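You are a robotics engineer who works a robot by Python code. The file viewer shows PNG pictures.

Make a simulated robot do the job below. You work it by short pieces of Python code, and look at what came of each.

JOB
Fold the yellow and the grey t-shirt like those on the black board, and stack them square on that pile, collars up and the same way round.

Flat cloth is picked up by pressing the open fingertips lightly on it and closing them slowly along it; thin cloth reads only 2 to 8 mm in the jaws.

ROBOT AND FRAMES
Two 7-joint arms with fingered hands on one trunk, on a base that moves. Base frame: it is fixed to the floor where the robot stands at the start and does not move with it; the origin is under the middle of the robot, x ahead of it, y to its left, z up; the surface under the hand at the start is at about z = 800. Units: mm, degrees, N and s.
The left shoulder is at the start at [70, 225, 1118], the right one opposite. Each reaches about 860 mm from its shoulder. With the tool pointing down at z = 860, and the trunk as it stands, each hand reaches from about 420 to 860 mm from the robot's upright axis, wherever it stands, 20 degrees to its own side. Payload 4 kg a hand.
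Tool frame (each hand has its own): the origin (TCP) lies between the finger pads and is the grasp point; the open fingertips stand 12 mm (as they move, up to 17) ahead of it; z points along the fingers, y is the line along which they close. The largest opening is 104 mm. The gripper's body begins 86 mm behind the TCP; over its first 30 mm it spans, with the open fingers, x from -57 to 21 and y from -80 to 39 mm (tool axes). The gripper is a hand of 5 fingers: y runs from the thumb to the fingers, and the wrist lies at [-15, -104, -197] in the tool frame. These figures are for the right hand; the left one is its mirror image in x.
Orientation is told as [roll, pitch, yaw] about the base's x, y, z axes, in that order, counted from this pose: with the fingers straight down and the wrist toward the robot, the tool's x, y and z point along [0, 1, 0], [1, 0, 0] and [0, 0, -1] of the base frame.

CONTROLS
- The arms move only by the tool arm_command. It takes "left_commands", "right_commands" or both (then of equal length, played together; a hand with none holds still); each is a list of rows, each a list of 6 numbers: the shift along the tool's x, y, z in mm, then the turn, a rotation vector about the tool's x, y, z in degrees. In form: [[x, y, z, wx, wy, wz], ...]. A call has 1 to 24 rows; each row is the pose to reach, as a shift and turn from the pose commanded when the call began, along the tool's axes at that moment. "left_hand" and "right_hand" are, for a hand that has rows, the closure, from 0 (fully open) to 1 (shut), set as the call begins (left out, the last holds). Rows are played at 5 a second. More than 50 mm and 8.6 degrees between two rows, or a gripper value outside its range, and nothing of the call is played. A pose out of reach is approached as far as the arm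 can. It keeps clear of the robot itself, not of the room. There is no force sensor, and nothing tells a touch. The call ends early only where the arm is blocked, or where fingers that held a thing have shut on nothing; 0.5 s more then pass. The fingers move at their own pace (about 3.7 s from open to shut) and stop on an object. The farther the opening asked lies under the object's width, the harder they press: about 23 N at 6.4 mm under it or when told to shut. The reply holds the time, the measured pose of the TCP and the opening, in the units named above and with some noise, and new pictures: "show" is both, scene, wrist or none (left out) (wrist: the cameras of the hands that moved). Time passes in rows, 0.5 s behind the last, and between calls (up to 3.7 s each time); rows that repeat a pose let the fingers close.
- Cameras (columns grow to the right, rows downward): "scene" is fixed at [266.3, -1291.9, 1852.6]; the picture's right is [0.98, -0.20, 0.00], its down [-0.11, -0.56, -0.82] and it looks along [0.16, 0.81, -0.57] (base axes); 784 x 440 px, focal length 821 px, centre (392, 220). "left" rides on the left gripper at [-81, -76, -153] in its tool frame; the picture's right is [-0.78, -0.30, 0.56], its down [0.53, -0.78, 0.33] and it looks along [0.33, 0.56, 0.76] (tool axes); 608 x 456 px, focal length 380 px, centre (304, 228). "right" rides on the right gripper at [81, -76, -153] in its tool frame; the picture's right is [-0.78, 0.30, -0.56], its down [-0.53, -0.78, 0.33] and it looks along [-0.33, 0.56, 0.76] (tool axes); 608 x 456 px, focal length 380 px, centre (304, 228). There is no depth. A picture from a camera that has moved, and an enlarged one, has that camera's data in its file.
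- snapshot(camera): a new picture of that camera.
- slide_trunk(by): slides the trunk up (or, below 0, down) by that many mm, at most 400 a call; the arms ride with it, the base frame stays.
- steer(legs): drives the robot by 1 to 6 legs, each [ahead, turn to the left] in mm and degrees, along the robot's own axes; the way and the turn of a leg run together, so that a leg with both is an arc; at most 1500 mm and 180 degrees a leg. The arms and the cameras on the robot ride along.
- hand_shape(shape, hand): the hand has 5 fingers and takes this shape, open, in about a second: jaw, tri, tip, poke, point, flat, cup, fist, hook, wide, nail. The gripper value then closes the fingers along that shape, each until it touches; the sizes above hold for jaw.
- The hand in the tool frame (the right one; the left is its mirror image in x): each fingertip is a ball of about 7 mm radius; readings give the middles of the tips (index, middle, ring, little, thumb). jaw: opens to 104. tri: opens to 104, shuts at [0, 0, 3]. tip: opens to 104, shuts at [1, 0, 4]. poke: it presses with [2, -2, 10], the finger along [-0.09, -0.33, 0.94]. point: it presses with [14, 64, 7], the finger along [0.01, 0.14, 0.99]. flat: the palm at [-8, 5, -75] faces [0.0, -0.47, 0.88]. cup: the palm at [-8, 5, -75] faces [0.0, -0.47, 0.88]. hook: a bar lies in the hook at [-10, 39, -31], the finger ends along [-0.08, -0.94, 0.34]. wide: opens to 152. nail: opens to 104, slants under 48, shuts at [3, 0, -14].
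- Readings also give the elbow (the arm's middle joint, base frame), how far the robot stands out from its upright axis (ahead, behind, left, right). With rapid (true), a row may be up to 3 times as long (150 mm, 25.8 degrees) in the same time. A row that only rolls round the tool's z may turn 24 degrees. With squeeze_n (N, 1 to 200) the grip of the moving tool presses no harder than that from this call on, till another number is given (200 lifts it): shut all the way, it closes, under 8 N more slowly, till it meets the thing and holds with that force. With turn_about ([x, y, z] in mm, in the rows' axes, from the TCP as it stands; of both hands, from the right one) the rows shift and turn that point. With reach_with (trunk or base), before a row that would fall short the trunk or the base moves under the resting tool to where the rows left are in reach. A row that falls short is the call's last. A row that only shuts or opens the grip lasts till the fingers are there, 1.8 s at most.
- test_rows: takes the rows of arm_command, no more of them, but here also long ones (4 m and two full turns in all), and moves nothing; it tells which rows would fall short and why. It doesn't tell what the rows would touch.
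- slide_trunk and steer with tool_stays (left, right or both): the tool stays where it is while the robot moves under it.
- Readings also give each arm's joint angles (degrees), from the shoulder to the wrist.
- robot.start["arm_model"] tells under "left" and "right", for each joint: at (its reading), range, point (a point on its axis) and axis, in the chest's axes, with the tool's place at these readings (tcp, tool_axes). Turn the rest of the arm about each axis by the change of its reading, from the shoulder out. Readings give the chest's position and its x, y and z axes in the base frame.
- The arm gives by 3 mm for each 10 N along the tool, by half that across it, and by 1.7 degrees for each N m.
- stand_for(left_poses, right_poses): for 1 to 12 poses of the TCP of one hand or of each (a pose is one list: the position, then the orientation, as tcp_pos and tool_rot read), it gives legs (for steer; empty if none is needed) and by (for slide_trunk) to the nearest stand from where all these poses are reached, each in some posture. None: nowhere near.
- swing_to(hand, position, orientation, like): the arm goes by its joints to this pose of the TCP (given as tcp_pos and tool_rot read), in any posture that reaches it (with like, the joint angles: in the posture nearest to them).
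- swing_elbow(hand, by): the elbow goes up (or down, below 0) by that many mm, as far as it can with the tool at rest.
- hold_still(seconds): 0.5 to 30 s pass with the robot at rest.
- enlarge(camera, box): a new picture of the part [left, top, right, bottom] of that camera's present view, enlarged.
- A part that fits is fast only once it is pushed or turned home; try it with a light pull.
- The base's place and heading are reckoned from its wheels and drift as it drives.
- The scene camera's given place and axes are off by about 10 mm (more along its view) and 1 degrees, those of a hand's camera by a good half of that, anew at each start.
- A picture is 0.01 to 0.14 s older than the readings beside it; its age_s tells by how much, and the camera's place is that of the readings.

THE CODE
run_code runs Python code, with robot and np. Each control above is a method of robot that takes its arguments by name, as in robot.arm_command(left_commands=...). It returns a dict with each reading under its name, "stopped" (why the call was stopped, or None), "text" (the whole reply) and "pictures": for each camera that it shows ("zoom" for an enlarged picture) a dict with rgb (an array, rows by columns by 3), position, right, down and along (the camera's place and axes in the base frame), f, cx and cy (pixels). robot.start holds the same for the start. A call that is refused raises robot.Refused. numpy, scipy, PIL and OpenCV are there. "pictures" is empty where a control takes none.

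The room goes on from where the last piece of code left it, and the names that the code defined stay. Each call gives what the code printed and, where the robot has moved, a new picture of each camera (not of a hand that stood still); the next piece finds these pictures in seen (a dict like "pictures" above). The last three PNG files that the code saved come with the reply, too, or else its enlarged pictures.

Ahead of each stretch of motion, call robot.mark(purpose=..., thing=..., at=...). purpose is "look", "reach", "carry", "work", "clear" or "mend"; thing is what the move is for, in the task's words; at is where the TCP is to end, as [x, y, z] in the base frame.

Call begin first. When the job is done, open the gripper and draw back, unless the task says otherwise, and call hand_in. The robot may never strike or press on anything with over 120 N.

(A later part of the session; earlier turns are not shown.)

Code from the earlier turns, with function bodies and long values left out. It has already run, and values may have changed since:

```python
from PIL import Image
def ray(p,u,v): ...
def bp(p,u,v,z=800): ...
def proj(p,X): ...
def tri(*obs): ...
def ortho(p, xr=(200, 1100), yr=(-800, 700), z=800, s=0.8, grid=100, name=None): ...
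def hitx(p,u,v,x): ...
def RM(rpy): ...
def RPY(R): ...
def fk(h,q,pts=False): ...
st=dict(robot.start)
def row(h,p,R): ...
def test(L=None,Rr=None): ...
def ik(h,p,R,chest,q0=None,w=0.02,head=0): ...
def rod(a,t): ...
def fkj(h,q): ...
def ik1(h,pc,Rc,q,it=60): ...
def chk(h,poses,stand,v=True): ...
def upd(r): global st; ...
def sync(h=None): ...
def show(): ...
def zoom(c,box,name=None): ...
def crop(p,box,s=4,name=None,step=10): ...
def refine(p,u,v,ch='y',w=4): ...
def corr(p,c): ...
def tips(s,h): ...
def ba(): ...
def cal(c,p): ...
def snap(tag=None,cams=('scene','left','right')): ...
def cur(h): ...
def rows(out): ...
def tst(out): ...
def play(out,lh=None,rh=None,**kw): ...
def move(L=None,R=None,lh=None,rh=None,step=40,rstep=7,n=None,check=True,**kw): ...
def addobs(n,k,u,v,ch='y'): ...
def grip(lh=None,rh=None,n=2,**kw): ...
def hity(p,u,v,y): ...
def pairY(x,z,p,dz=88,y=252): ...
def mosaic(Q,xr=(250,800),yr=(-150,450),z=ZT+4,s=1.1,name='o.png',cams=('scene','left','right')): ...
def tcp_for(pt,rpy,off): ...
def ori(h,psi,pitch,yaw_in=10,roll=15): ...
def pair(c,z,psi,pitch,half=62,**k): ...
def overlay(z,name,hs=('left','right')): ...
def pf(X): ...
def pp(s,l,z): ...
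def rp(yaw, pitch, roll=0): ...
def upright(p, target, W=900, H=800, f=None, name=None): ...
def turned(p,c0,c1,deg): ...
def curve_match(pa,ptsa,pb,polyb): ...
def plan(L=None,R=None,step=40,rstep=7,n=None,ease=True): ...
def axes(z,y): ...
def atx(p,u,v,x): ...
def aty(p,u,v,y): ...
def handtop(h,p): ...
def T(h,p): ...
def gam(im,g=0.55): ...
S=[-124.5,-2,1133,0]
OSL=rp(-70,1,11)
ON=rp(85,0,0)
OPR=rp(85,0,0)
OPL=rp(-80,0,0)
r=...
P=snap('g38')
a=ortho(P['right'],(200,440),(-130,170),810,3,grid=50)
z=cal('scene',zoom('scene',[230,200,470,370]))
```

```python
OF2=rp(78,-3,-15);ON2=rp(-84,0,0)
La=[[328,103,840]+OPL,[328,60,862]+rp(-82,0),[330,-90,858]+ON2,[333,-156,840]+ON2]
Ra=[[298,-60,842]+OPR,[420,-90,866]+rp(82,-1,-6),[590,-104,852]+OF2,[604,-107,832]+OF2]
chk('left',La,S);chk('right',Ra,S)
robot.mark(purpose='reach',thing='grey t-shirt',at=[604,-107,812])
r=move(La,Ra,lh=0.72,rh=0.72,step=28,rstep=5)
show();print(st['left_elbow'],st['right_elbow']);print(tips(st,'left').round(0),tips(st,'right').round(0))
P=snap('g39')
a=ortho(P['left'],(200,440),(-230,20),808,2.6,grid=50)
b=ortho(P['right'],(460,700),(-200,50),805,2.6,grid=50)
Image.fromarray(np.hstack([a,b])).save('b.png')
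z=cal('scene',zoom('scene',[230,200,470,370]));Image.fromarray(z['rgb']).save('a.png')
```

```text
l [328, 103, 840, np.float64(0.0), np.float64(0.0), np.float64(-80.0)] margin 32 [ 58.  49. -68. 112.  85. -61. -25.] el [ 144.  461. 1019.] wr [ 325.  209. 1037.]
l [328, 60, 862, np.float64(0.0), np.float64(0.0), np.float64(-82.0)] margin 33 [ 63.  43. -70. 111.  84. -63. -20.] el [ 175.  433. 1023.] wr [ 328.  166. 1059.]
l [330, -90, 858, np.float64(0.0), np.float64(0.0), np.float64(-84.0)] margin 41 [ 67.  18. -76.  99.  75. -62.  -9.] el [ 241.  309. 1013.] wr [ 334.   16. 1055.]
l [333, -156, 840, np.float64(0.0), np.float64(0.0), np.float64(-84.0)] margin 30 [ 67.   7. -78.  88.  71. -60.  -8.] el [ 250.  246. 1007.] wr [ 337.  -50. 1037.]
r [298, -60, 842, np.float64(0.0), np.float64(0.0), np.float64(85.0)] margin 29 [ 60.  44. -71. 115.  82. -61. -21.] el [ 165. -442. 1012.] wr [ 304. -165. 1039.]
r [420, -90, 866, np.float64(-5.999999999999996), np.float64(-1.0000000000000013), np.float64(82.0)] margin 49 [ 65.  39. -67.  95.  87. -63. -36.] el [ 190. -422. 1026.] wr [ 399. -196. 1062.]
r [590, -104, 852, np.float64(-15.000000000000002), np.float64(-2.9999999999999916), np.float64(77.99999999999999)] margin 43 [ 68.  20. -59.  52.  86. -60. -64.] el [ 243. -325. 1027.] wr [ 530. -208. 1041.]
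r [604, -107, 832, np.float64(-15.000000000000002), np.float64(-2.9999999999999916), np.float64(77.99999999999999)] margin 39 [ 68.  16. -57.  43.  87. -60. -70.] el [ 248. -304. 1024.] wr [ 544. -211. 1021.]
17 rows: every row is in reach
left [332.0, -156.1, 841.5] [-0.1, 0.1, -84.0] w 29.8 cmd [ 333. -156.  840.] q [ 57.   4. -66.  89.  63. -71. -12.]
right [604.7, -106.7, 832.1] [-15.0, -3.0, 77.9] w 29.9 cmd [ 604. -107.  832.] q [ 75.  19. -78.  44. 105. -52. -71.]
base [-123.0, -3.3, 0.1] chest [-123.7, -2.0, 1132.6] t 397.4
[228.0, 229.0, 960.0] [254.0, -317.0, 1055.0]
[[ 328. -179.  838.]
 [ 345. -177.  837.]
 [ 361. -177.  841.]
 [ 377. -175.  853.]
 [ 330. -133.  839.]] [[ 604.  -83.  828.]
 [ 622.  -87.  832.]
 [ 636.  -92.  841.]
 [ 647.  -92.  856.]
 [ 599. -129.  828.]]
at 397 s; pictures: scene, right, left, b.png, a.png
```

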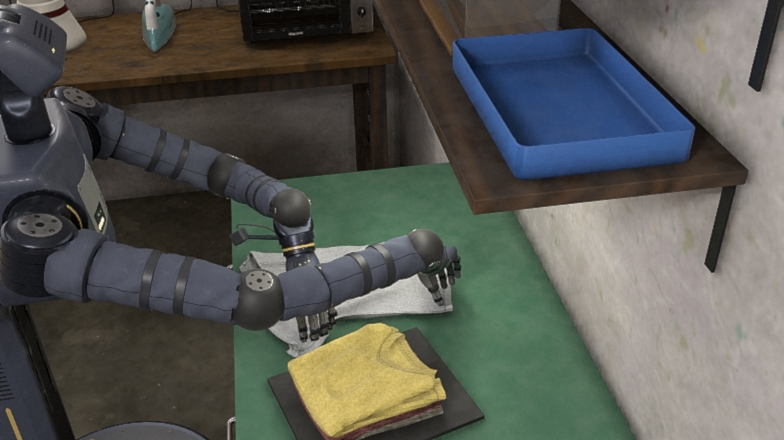

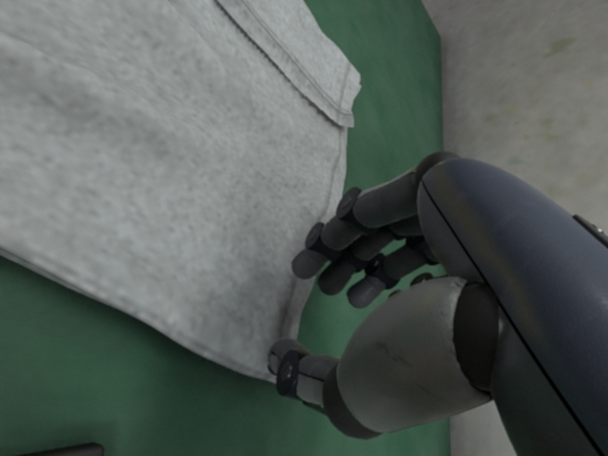

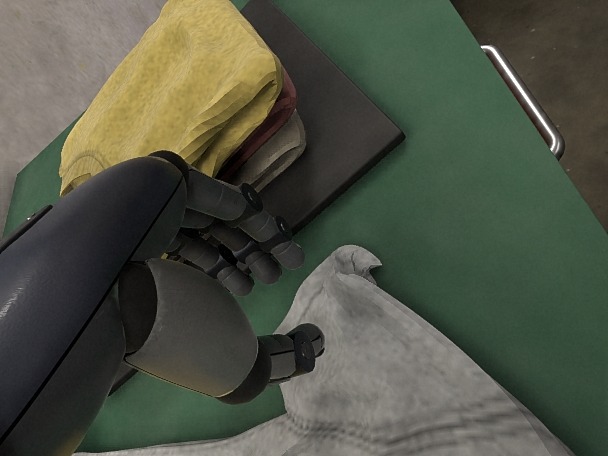

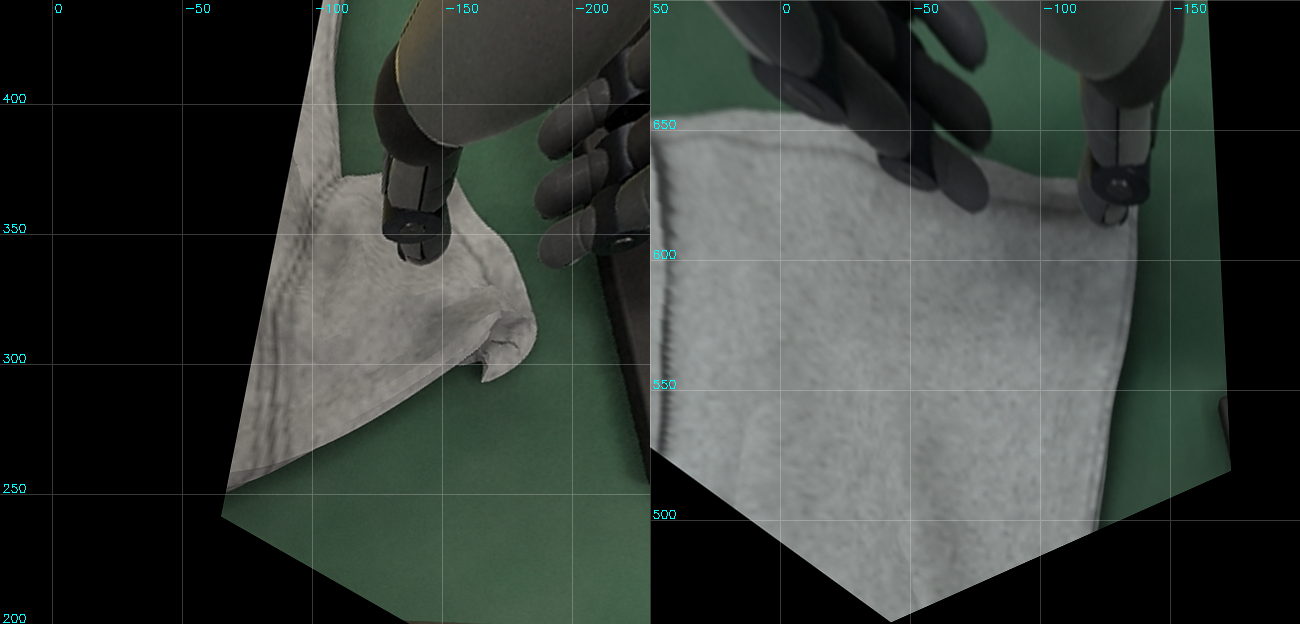

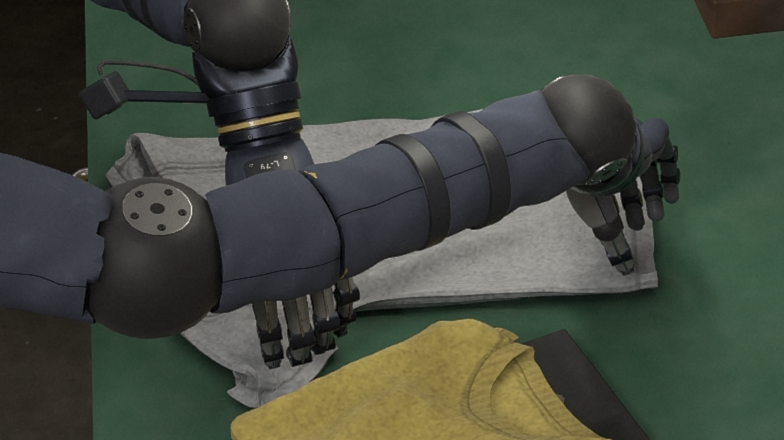

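```python
robot.mark(purpose='reach',thing='grey t-shirt',at=[611,-110,811])
r=move([[331,-157,811.5]+ON2],[[611,-110,811.5]+OF2],n=4,check=False)
show();print(tips(st,'left').round(0),tips(st,'right').round(0))
robot.mark(purpose='work',thing='grey t-shirt',at=[613,-82,840])
r=move([[330,-148,811.5]+ON2],[[612,-101,811]+OF2],lh=1,rh=1,n=6,check=False,squeeze_n=14)
if r: r=move([[330,-143,830]+ON2,[330,-118,856]+rp(-84,-3)],[[612,-97,824]+OF2,[613,-82,838]+rp(78,-3,-15)],step=12,check=False)
show();print(st['left_fingertips'],st['right_fingertips'])
P=snap('g40')
zl=cal('left',zoom('left',[210,230,410,380]));zr=cal('right',zoom('right',[190,240,390,390]))
Image.fromarray(gam(np.hstack([zl['rgb'],zr['rgb']]),0.8)).save('b.png')
```

```text
left [329.2, -156.8, 813.6] [0.0, 0.1, -83.9] w 29.9 cmd [ 331.  -157.   811.5] q [ 54.   4. -68.  88.  61. -68. -14.]
right [611.2, -108.9, 814.7] [-15.1, -3.0, 77.8] w 28.6 cmd [ 611.  -110.   811.5] q [ 74.  16. -76.  37. 106. -53. -76.]
base [-123.0, -3.3, 0.1] chest [-124.5, -1.9, 1132.7] t 398.6
[[ 326. -179.  810.]
 [ 343. -177.  810.]
 [ 359. -177.  813.]
 [ 375. -176.  825.]
 [ 327. -134.  811.]] [[ 611.  -85.  810.]
 [ 628.  -90.  815.]
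 [ 642.  -94.  824.]
 [ 654.  -94.  839.]
 [ 607. -130.  811.]]
left [329.1, -117.7, 857.5] [0.1, -2.9, -83.9] w 0.0 cmd [ 330. -118.  856.] q [ 55.  12. -63.  97.  65. -71. -13.]
right [613.8, -82.0, 839.1] [-15.1, -3.0, 77.8] w 0.0 cmd [613. -82. 838.] q [ 76.  14. -76.  38. 104. -53. -71.]
base [-123.0, -3.3, 0.1] chest [-123.7, -1.8, 1132.6] t 401.9
[[-1.0, 3.5, 4.5], [12.4, 3.2, 5.0], [26.8, -1.3, 0.5], [42.9, 0.7, -12.8], [2.9, -8.3, 3.7]] [[8.4, 6.1, 4.6], [-11.3, 0.7, 3.5], [-27.7, 0.0, 0.4], [-41.5, 0.3, -12.2], [-1.1, -4.7, 3.4]]
at 402 s; pictures: scene, right, left, b.png
```

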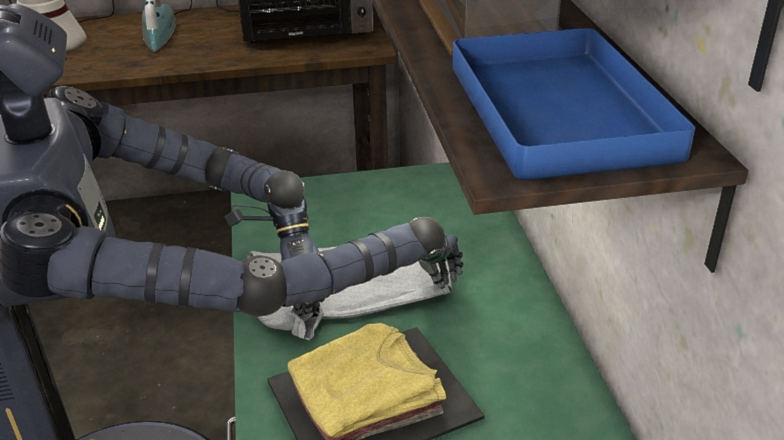

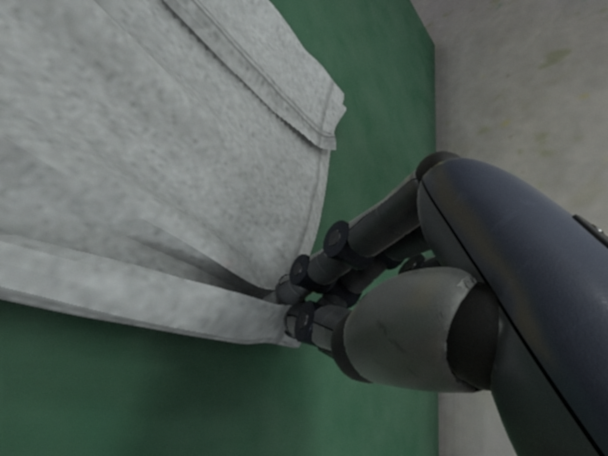

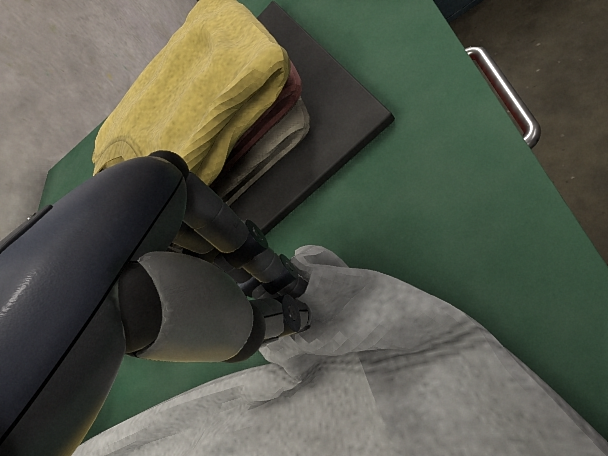

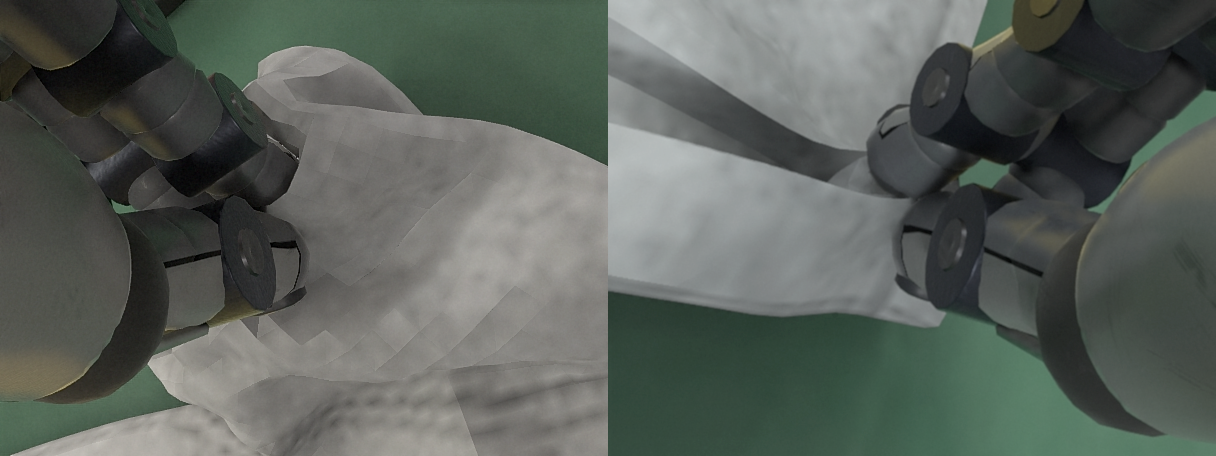

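```python
Lw=[[332,-62,872]+rp(-84,-7),[335,-5,862]+rp(-84,-11),[338,22,836]+rp(-84,-13)]
Rw=[[615,-55,844]+rp(78,0,-15),[617,-32,836]+rp(78,3,-15),[619,-22,826]+rp(78,4,-15)]
robot.mark(purpose='work',thing='grey t-shirt',at=[619,-22,826])
r=move(Lw,Rw,step=16,rstep=4)
show()
P=snap('g41')
z=cal('scene',zoom('scene',[230,200,470,370]));Image.fromarray(z['rgb']).save('a.png')
a=ortho(P['left'],(200,440),(-100,150),812,2.6,grid=50)
b=ortho(P['right'],(460,700),(-100,150),810,2.6,grid=50)
Image.fromarray(np.hstack([a,b])).save('b.png')
ortho(z,(180,720),(-260,260),808,1.8,grid=50,name='c.png');
```

```text
12 rows: every row is in reach
left [337.8, 23.0, 837.6] [0.0, -13.1, -84.0] w 0.0 cmd [338.  22. 836.] q [ 42.  35. -51. 107.  82. -62. -34.]
right [619.4, -20.9, 826.9] [-14.9, 3.9, 77.9] w 0.0 cmd [619. -22. 826.] q [ 79.  -4. -80.  15. 103. -56. -74.]
base [-123.0, -3.3, 0.1] chest [-123.5, -1.9, 1133.1] t 404.7
at 405 s; pictures: scene, right, left, a.png, b.png, c.png
```

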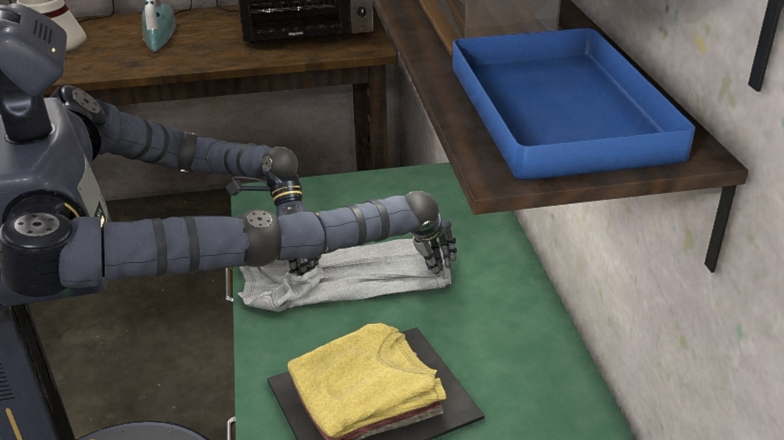

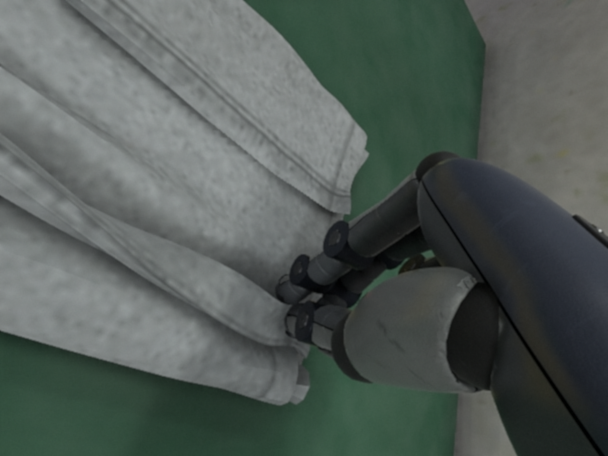

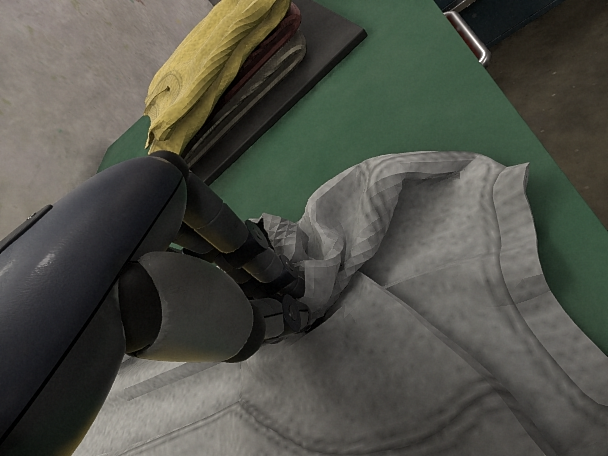

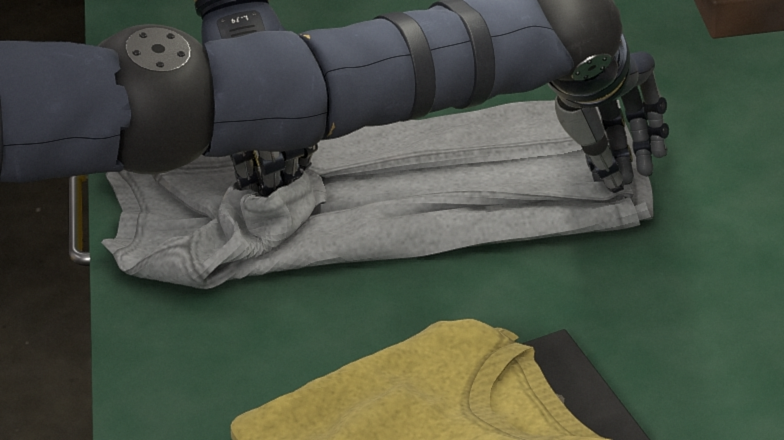

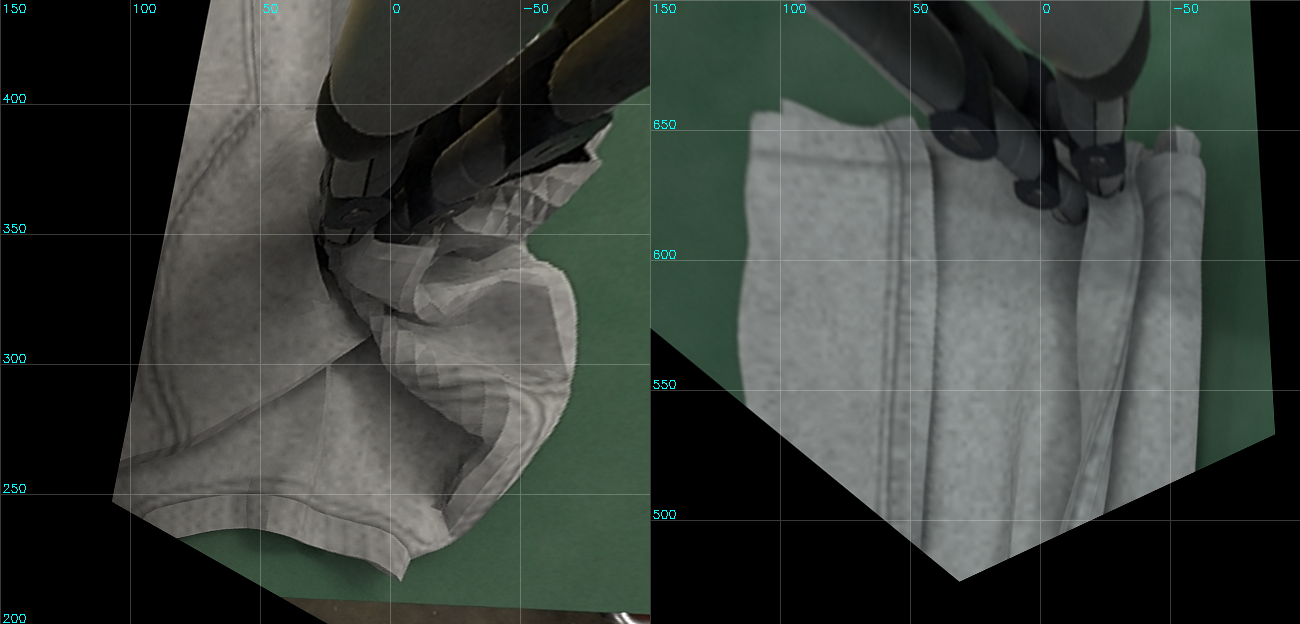

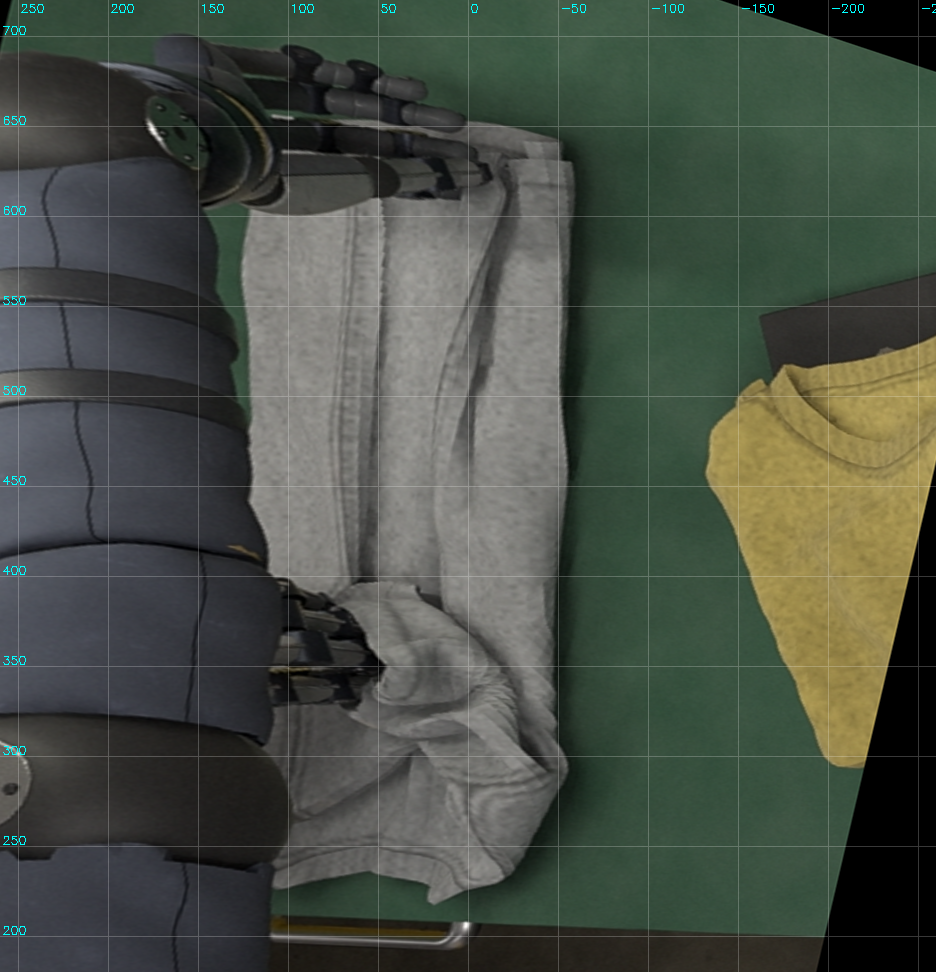

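```python
Lw=[[336,30,838]+rp(-84,-12),[331,44,838]+rp(-84,-10),[329,52,836]+rp(-84,-8),[328,54,834]+rp(-84,-8)]
Rw=[[619,-20,822]+rp(74,0,-16),[618,8,820]+rp(68,-5,-17),[616,32,820]+rp(64,-6,-18),[590,25,862]+rp(64,-4,-14)]
chk('right',Rw,S)
robot.mark(purpose='work',thing='grey t-shirt',at=[328,54,834])
r=move(Lw,Rw,rh=0.8,step=10,rstep=3)
show()
P=snap('g42')
z=cal('scene',zoom('scene',[230,200,470,370]));Image.fromarray(z['rgb']).save('a.png')
a=ortho(P['left'],(200,440),(-100,150),812,2.6,grid=50)
b=ortho(P['right'],(460,700),(-100,150),810,2.6,grid=50)
Image.fromarray(np.hstack([a,b])).save('b.png')
ortho(z,(180,720),(-260,260),808,1.8,grid=50,name='c.png');
```

```text
r [619, -20, 822, np.float64(-15.999999999999996), np.float64(0.0), np.float64(74.0)] margin 25 [ 72.   2. -62.  30.  81. -54. -63.] el [ 263. -220. 1041.] wr [ 552. -109. 1016.]
r [618, 8, 820, np.float64(-17.0), np.float64(-4.999999999999995), np.float64(68.00000000000001)] margin 27 [ 70.   4. -66.  39.  78. -45. -50.] el [ 258. -232. 1027.] wr [ 533.  -88. 1003.]
r [616, 32, 820, np.float64(-17.999999999999996), np.float64(-5.999999999999996), np.float64(64.0)] margin 26 [ 70.   3. -69.  41.  72. -42. -38.] el [ 258. -224. 1026.] wr [ 520.  -59. 1000.]
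r [590, 25, 862, np.float64(-13.999999999999998), np.float64(-3.999999999999993), np.float64(64.0)] margin 31 [ 72.   8. -69.  53.  71. -51. -30.] el [ 261. -254. 1039.] wr [ 509.  -66. 1049.]
15 rows: every row is in reach
left [327.4, 54.3, 835.8] [0.1, -8.1, -84.0] w 0.0 cmd [328.  54. 834.] q [ 44.  40. -52. 110.  82. -65. -32.]
right [590.6, 25.7, 863.0] [-14.1, -4.2, 63.9] w 21.2 cmd [590.  25. 862.] q [ 82.  10. -91.  53.  89. -40. -27.]
base [-123.0, -3.3, 0.1] chest [-123.7, -2.1, 1133.2] t 408.0
at 408 s; pictures: scene, right, left, a.png, b.png, c.png
```

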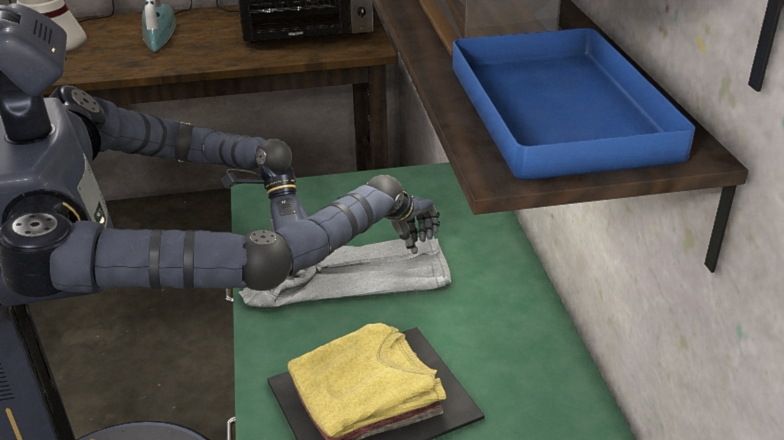

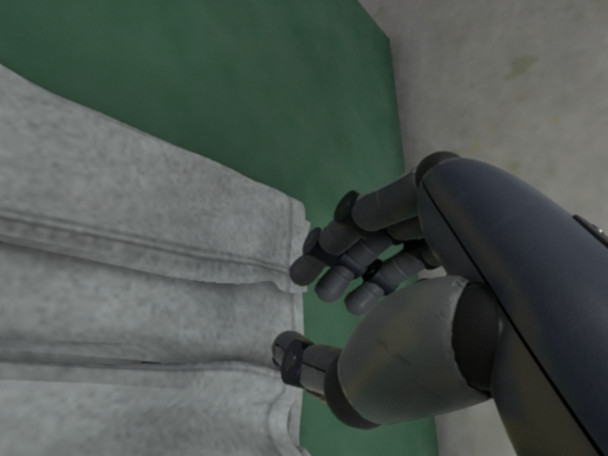

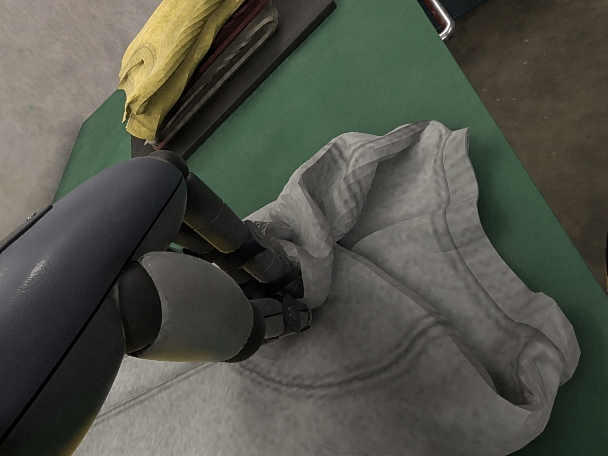

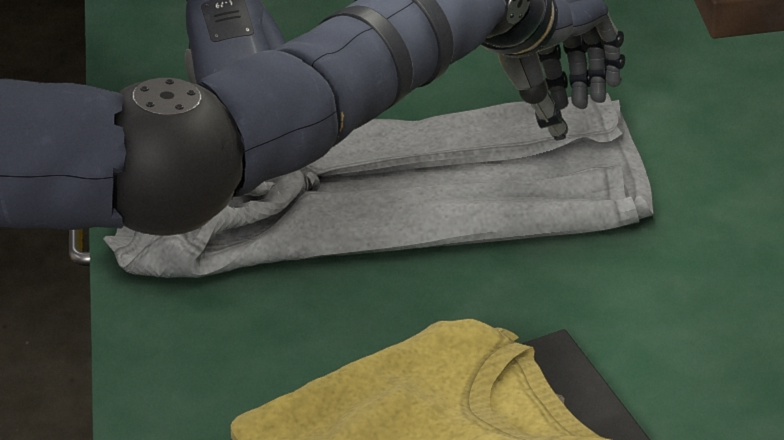

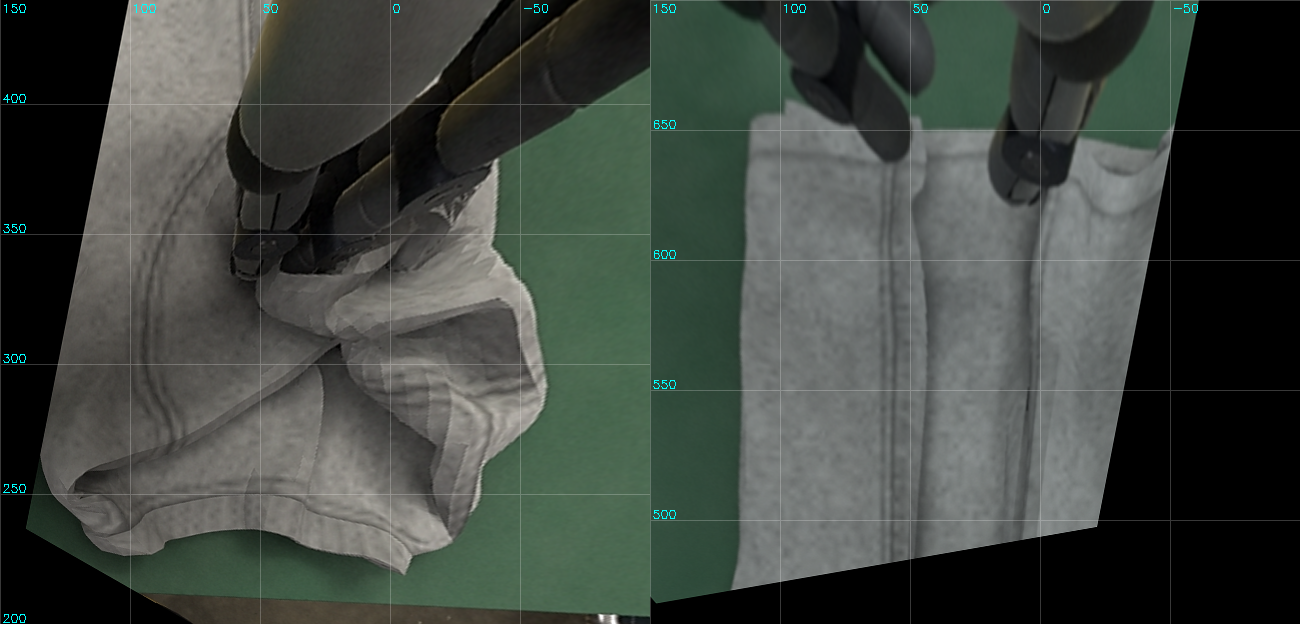

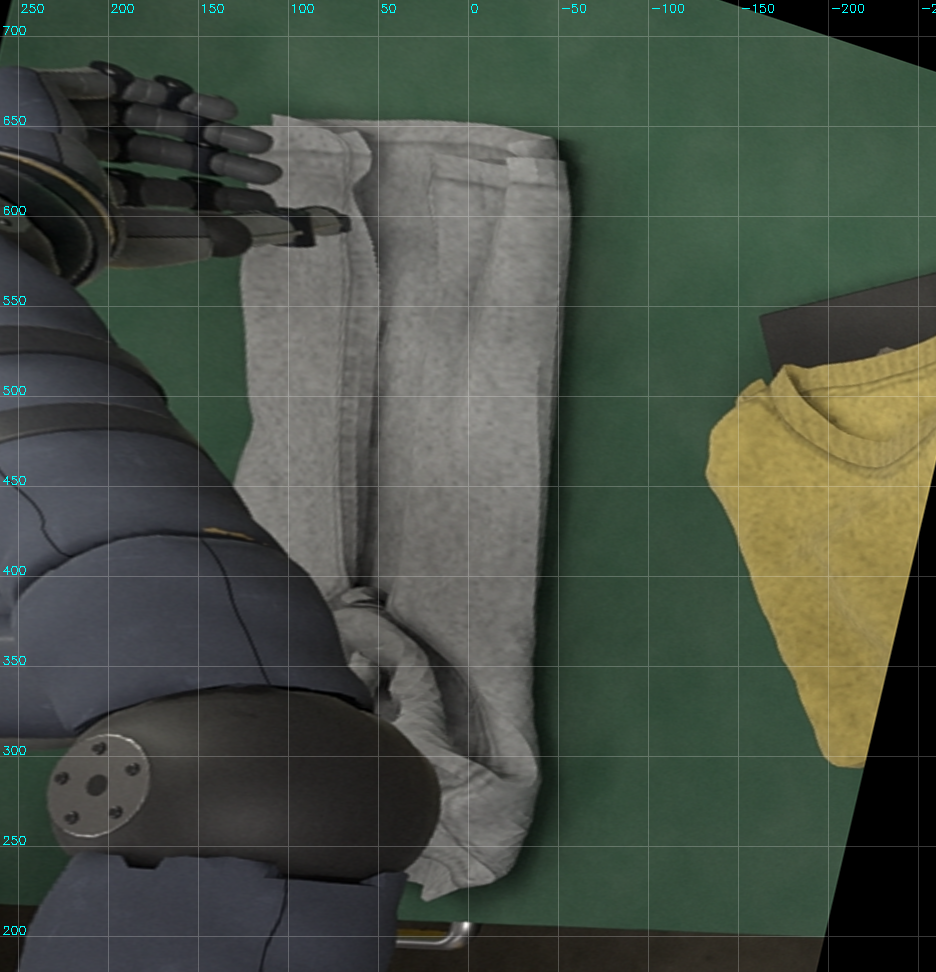

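```python
Lw=[[328,54,832]+rp(-84,-4),[328,66,828]+rp(-84,0),[328,88,828]+rp(-84,1),[328,85,868]+rp(-84,0)]
Rw=[[540,12,862]+rp(70,-3,-9),[480,-5,856]+rp(77,-2,-3),[440,-14,848]+rp(82,-2),[432,-16,840]+rp(82,-2)]
robot.mark(purpose='clear',thing='grey t-shirt',at=[328,85,868])
r=move(Lw,Rw,lh=0.8,rh=0.86,step=18,rstep=4)
show()
P=snap('g43')
z=cal('scene',zoom('scene',[230,200,470,370]));Image.fromarray(z['rgb']).save('a.png')
a=ortho(P['left'],(200,440),(-100,170),818,2.6,grid=50)
b=ortho(P['right'],(200,440),(-100,170),818,2.6,grid=50)
Image.fromarray(np.hstack([a,b])).save('b.png')
```

```text
13 rows: every row is in reach
left [326.7, 85.5, 869.9] [-0.2, 0.0, -83.9] w 21.9 cmd [328.  85. 868.] q [ 50.  42. -52. 112.  82. -75. -27.]
right [432.4, -15.6, 840.6] [0.0, -2.1, 82.0] w 15.8 cmd [432. -16. 840.] q [ 78.  29. -89.  83. 102. -50. -36.]
base [-123.0, -3.3, 0.1] chest [-123.7, -1.9, 1133.1] t 411.0
at 411 s; pictures: scene, right, left, a.png, b.png
```

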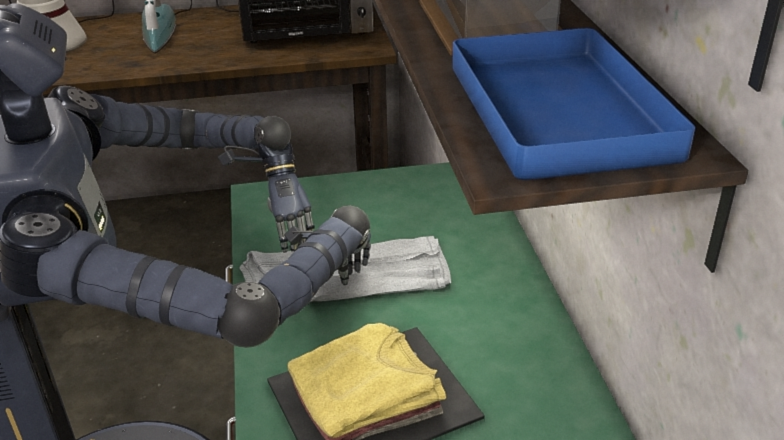

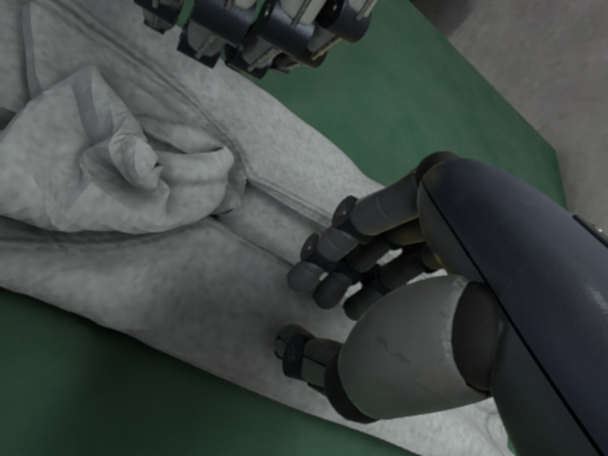

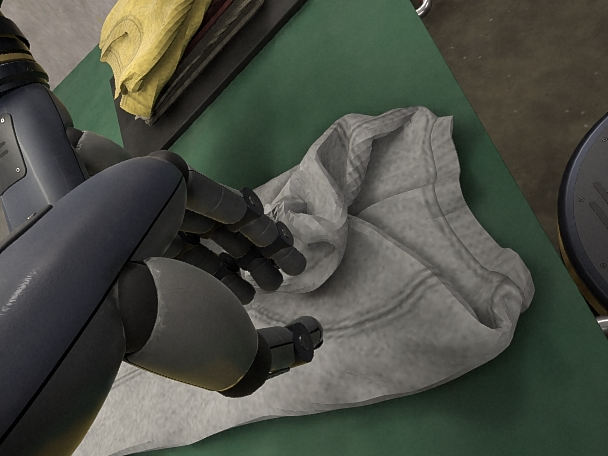

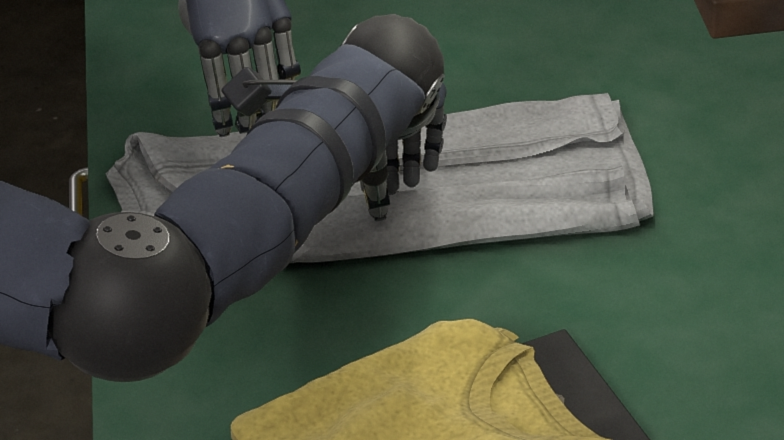

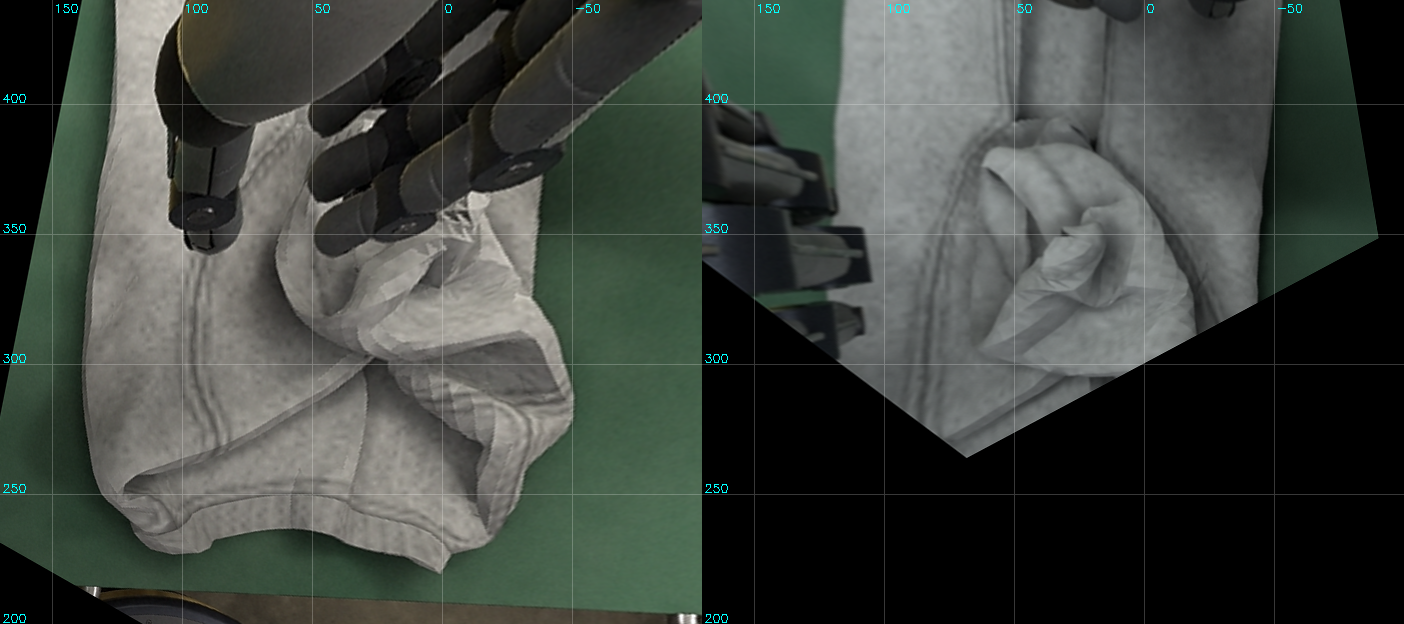

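```python
zl=cal('left',zoom('left',[230,100,470,300]));zr=cal('right',zoom('right',[0,50,260,250]))
Image.fromarray(gam(np.hstack([zl['rgb'],zr['rgb']]),0.8)).resize((1824,684),Image.BICUBIC).save('a.png')
print(tri((P['left'],277,204),(P['right'],158,170)))
print(tri((P['left'],345,222),(P['right'],92,68)))
```

```text
(array([345. ,   9.2, 842.9]), [6.1, 6.1])
(array([305.2,  43.8, 836.1]), [5.6, 5.6])
at 411 s; pictures: a.png
```

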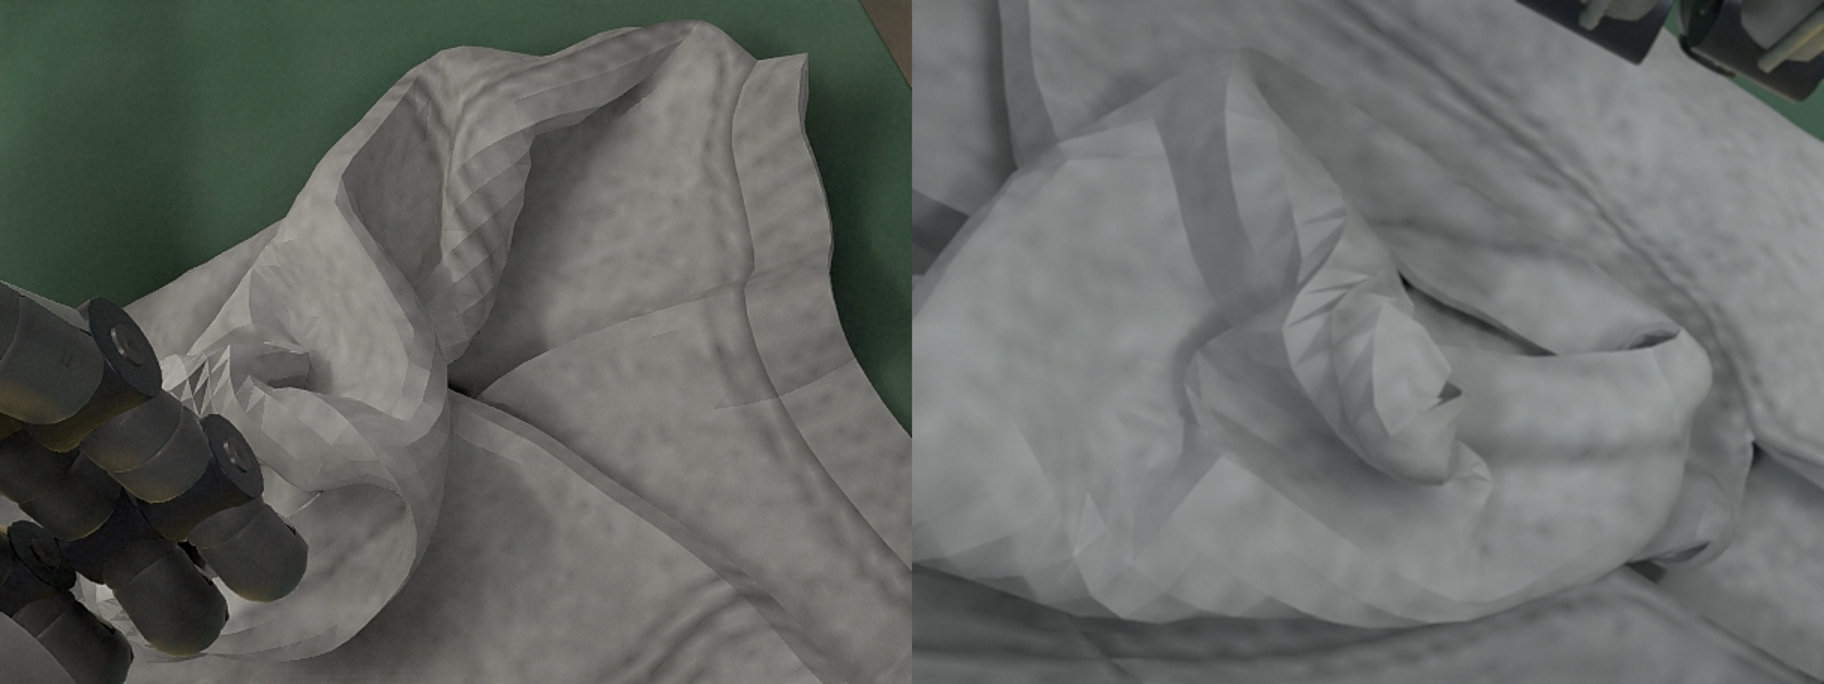

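```python
print(tri((zl,133,250),(zr,325,247)),tri((zl,125,240),(zr,345,262)),tri((zl,290,235),(zr,220,38)))
OPR=rp(82,-2);ON2=rp(-84,0)
robot.mark(purpose='reach',thing='grey t-shirt',at=[340,16,834])
r=move([[336,40,872]+ON2,[340,18,860]+ON2],[[430,-17,826]+OPR,[430,-17,812]+OPR],lh=0.68,step=14,rstep=4,squeeze_n=40)
show();print(tips(st,'left').round(0))
P=snap('g44')
zl=cal('left',zoom('left',[200,180,440,380]));zr=cal('right',zoom('right',[0,20,260,220]))
Image.fromarray(gam(np.hstack([zl['rgb'],zr['rgb']]),0.8)).save('a.png')
```

```text
(array([342.3,  12.5, 843.5]), [1.6, 1.6]) (array([344.7,   9.5, 845.5]), [3.2, 3.2]) (array([303.8,  37.7, 843.5]), [10.0, 10.0])
8 rows: every row is in reach
left [338.6, 18.1, 861.8] [-0.2, 0.0, -83.9] w 33.7 cmd [340.  18. 860.] q [ 53.  30. -56. 106.  76. -75. -22.]
right [430.7, -16.2, 815.4] [-0.1, -2.0, 82.0] w 16.5 cmd [430. -17. 812.] q [ 75.  28. -90.  82. 101. -48. -38.]
base [-123.0, -3.3, 0.1] chest [-124.2, -2.1, 1133.2] t 413.1
[[335.  -6. 858.]
 [352.  -6. 858.]
 [370.  -4. 860.]
 [384.  -4. 873.]
 [336.  43. 858.]]
at 413 s; pictures: scene, right, left, a.png
```

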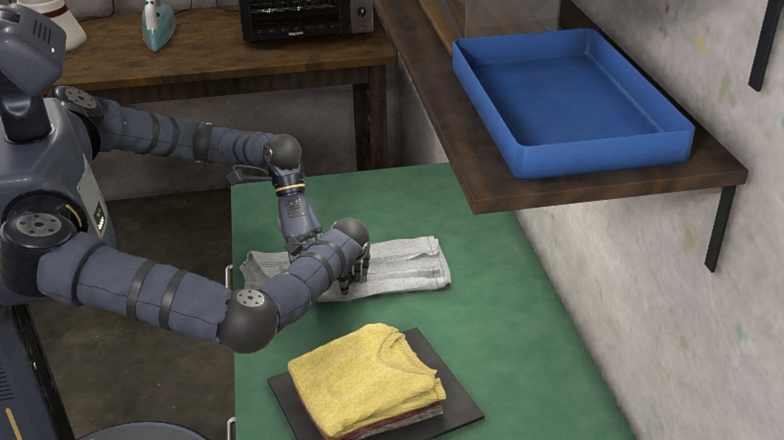

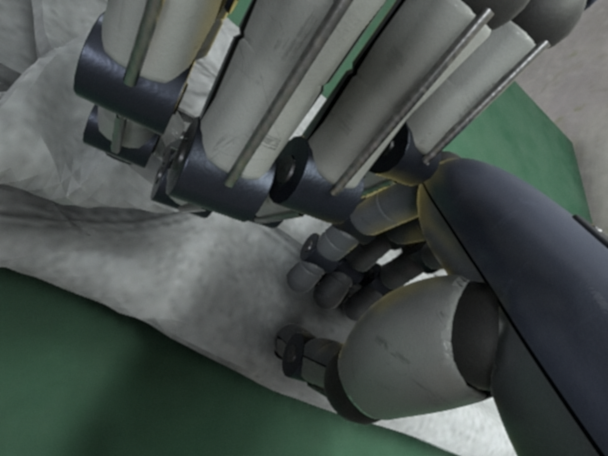

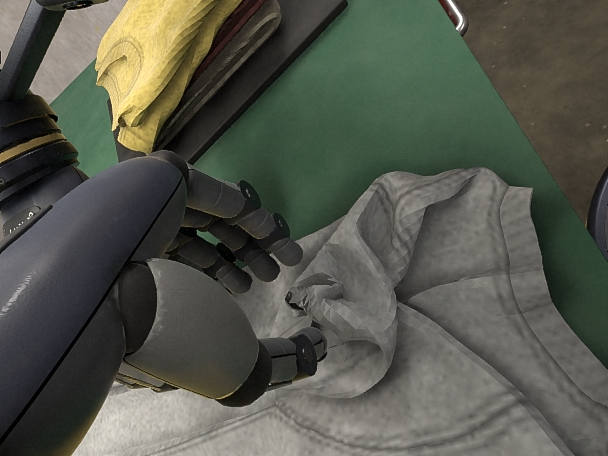

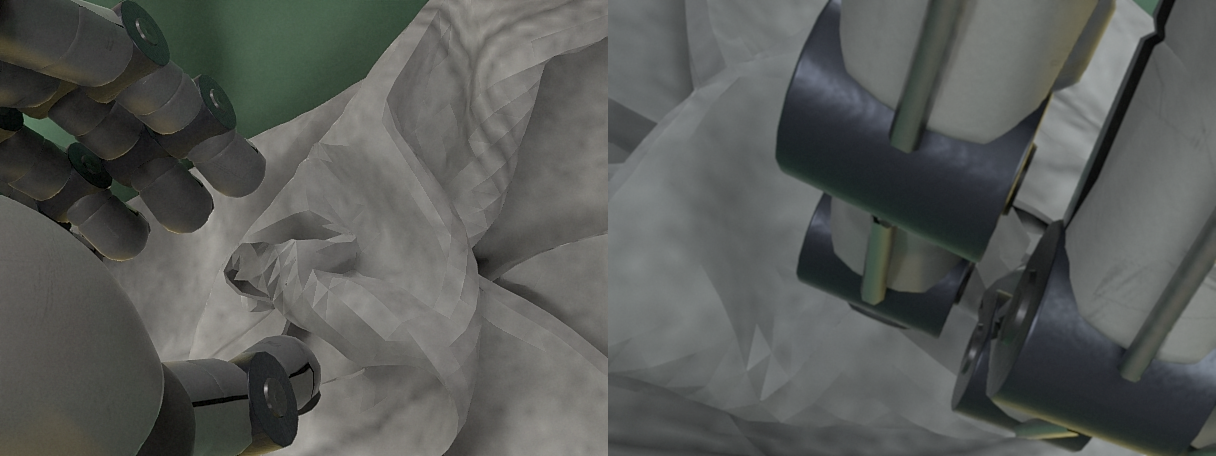

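```python
robot.mark(purpose='work',thing='grey t-shirt',at=[322,80,834])
r=move([[341,14,837]+ON2],None,n=3,check=False)
r=move([[341,13,837]+ON2],None,lh=1,n=6,check=False,squeeze_n=14)
if r: r=move([[334,35,852]+ON2,[326,62,846]+rp(-84,-5),[322,80,834]+rp(-84,-8)],None,step=11,check=False)
show();print(st['left_fingertips'])
P=snap('g45')
a=ortho(P['left'],(200,440),(-100,170),815,2.6,grid=50)
b=ortho(P['right'],(200,440),(-100,170),815,2.6,grid=50)
Image.fromarray(np.hstack([a,b])).save('b.png')
```

```text
left [321.0, 79.7, 835.1] [-0.1, -7.9, -84.0] w 0.0 cmd [322.  80. 834.] q [ 42.  44. -50. 111.  84. -65. -35.]
right [430.1, -15.5, 814.9] [0.0, -2.2, 82.1] w 9.2 cmd [430. -17. 812.] q [ 75.  28. -90.  82. 101. -48. -38.]
base [-123.0, -3.3, 0.1] chest [-124.0, -2.0, 1133.2] t 419.7
[[-5.3, 3.4, 6.1], [11.6, 2.2, 4.9], [27.0, -0.2, 0.7], [43.2, 1.7, -13.1], [1.2, -9.8, 3.9]]
at 420 s; pictures: scene, right, left, b.png
```

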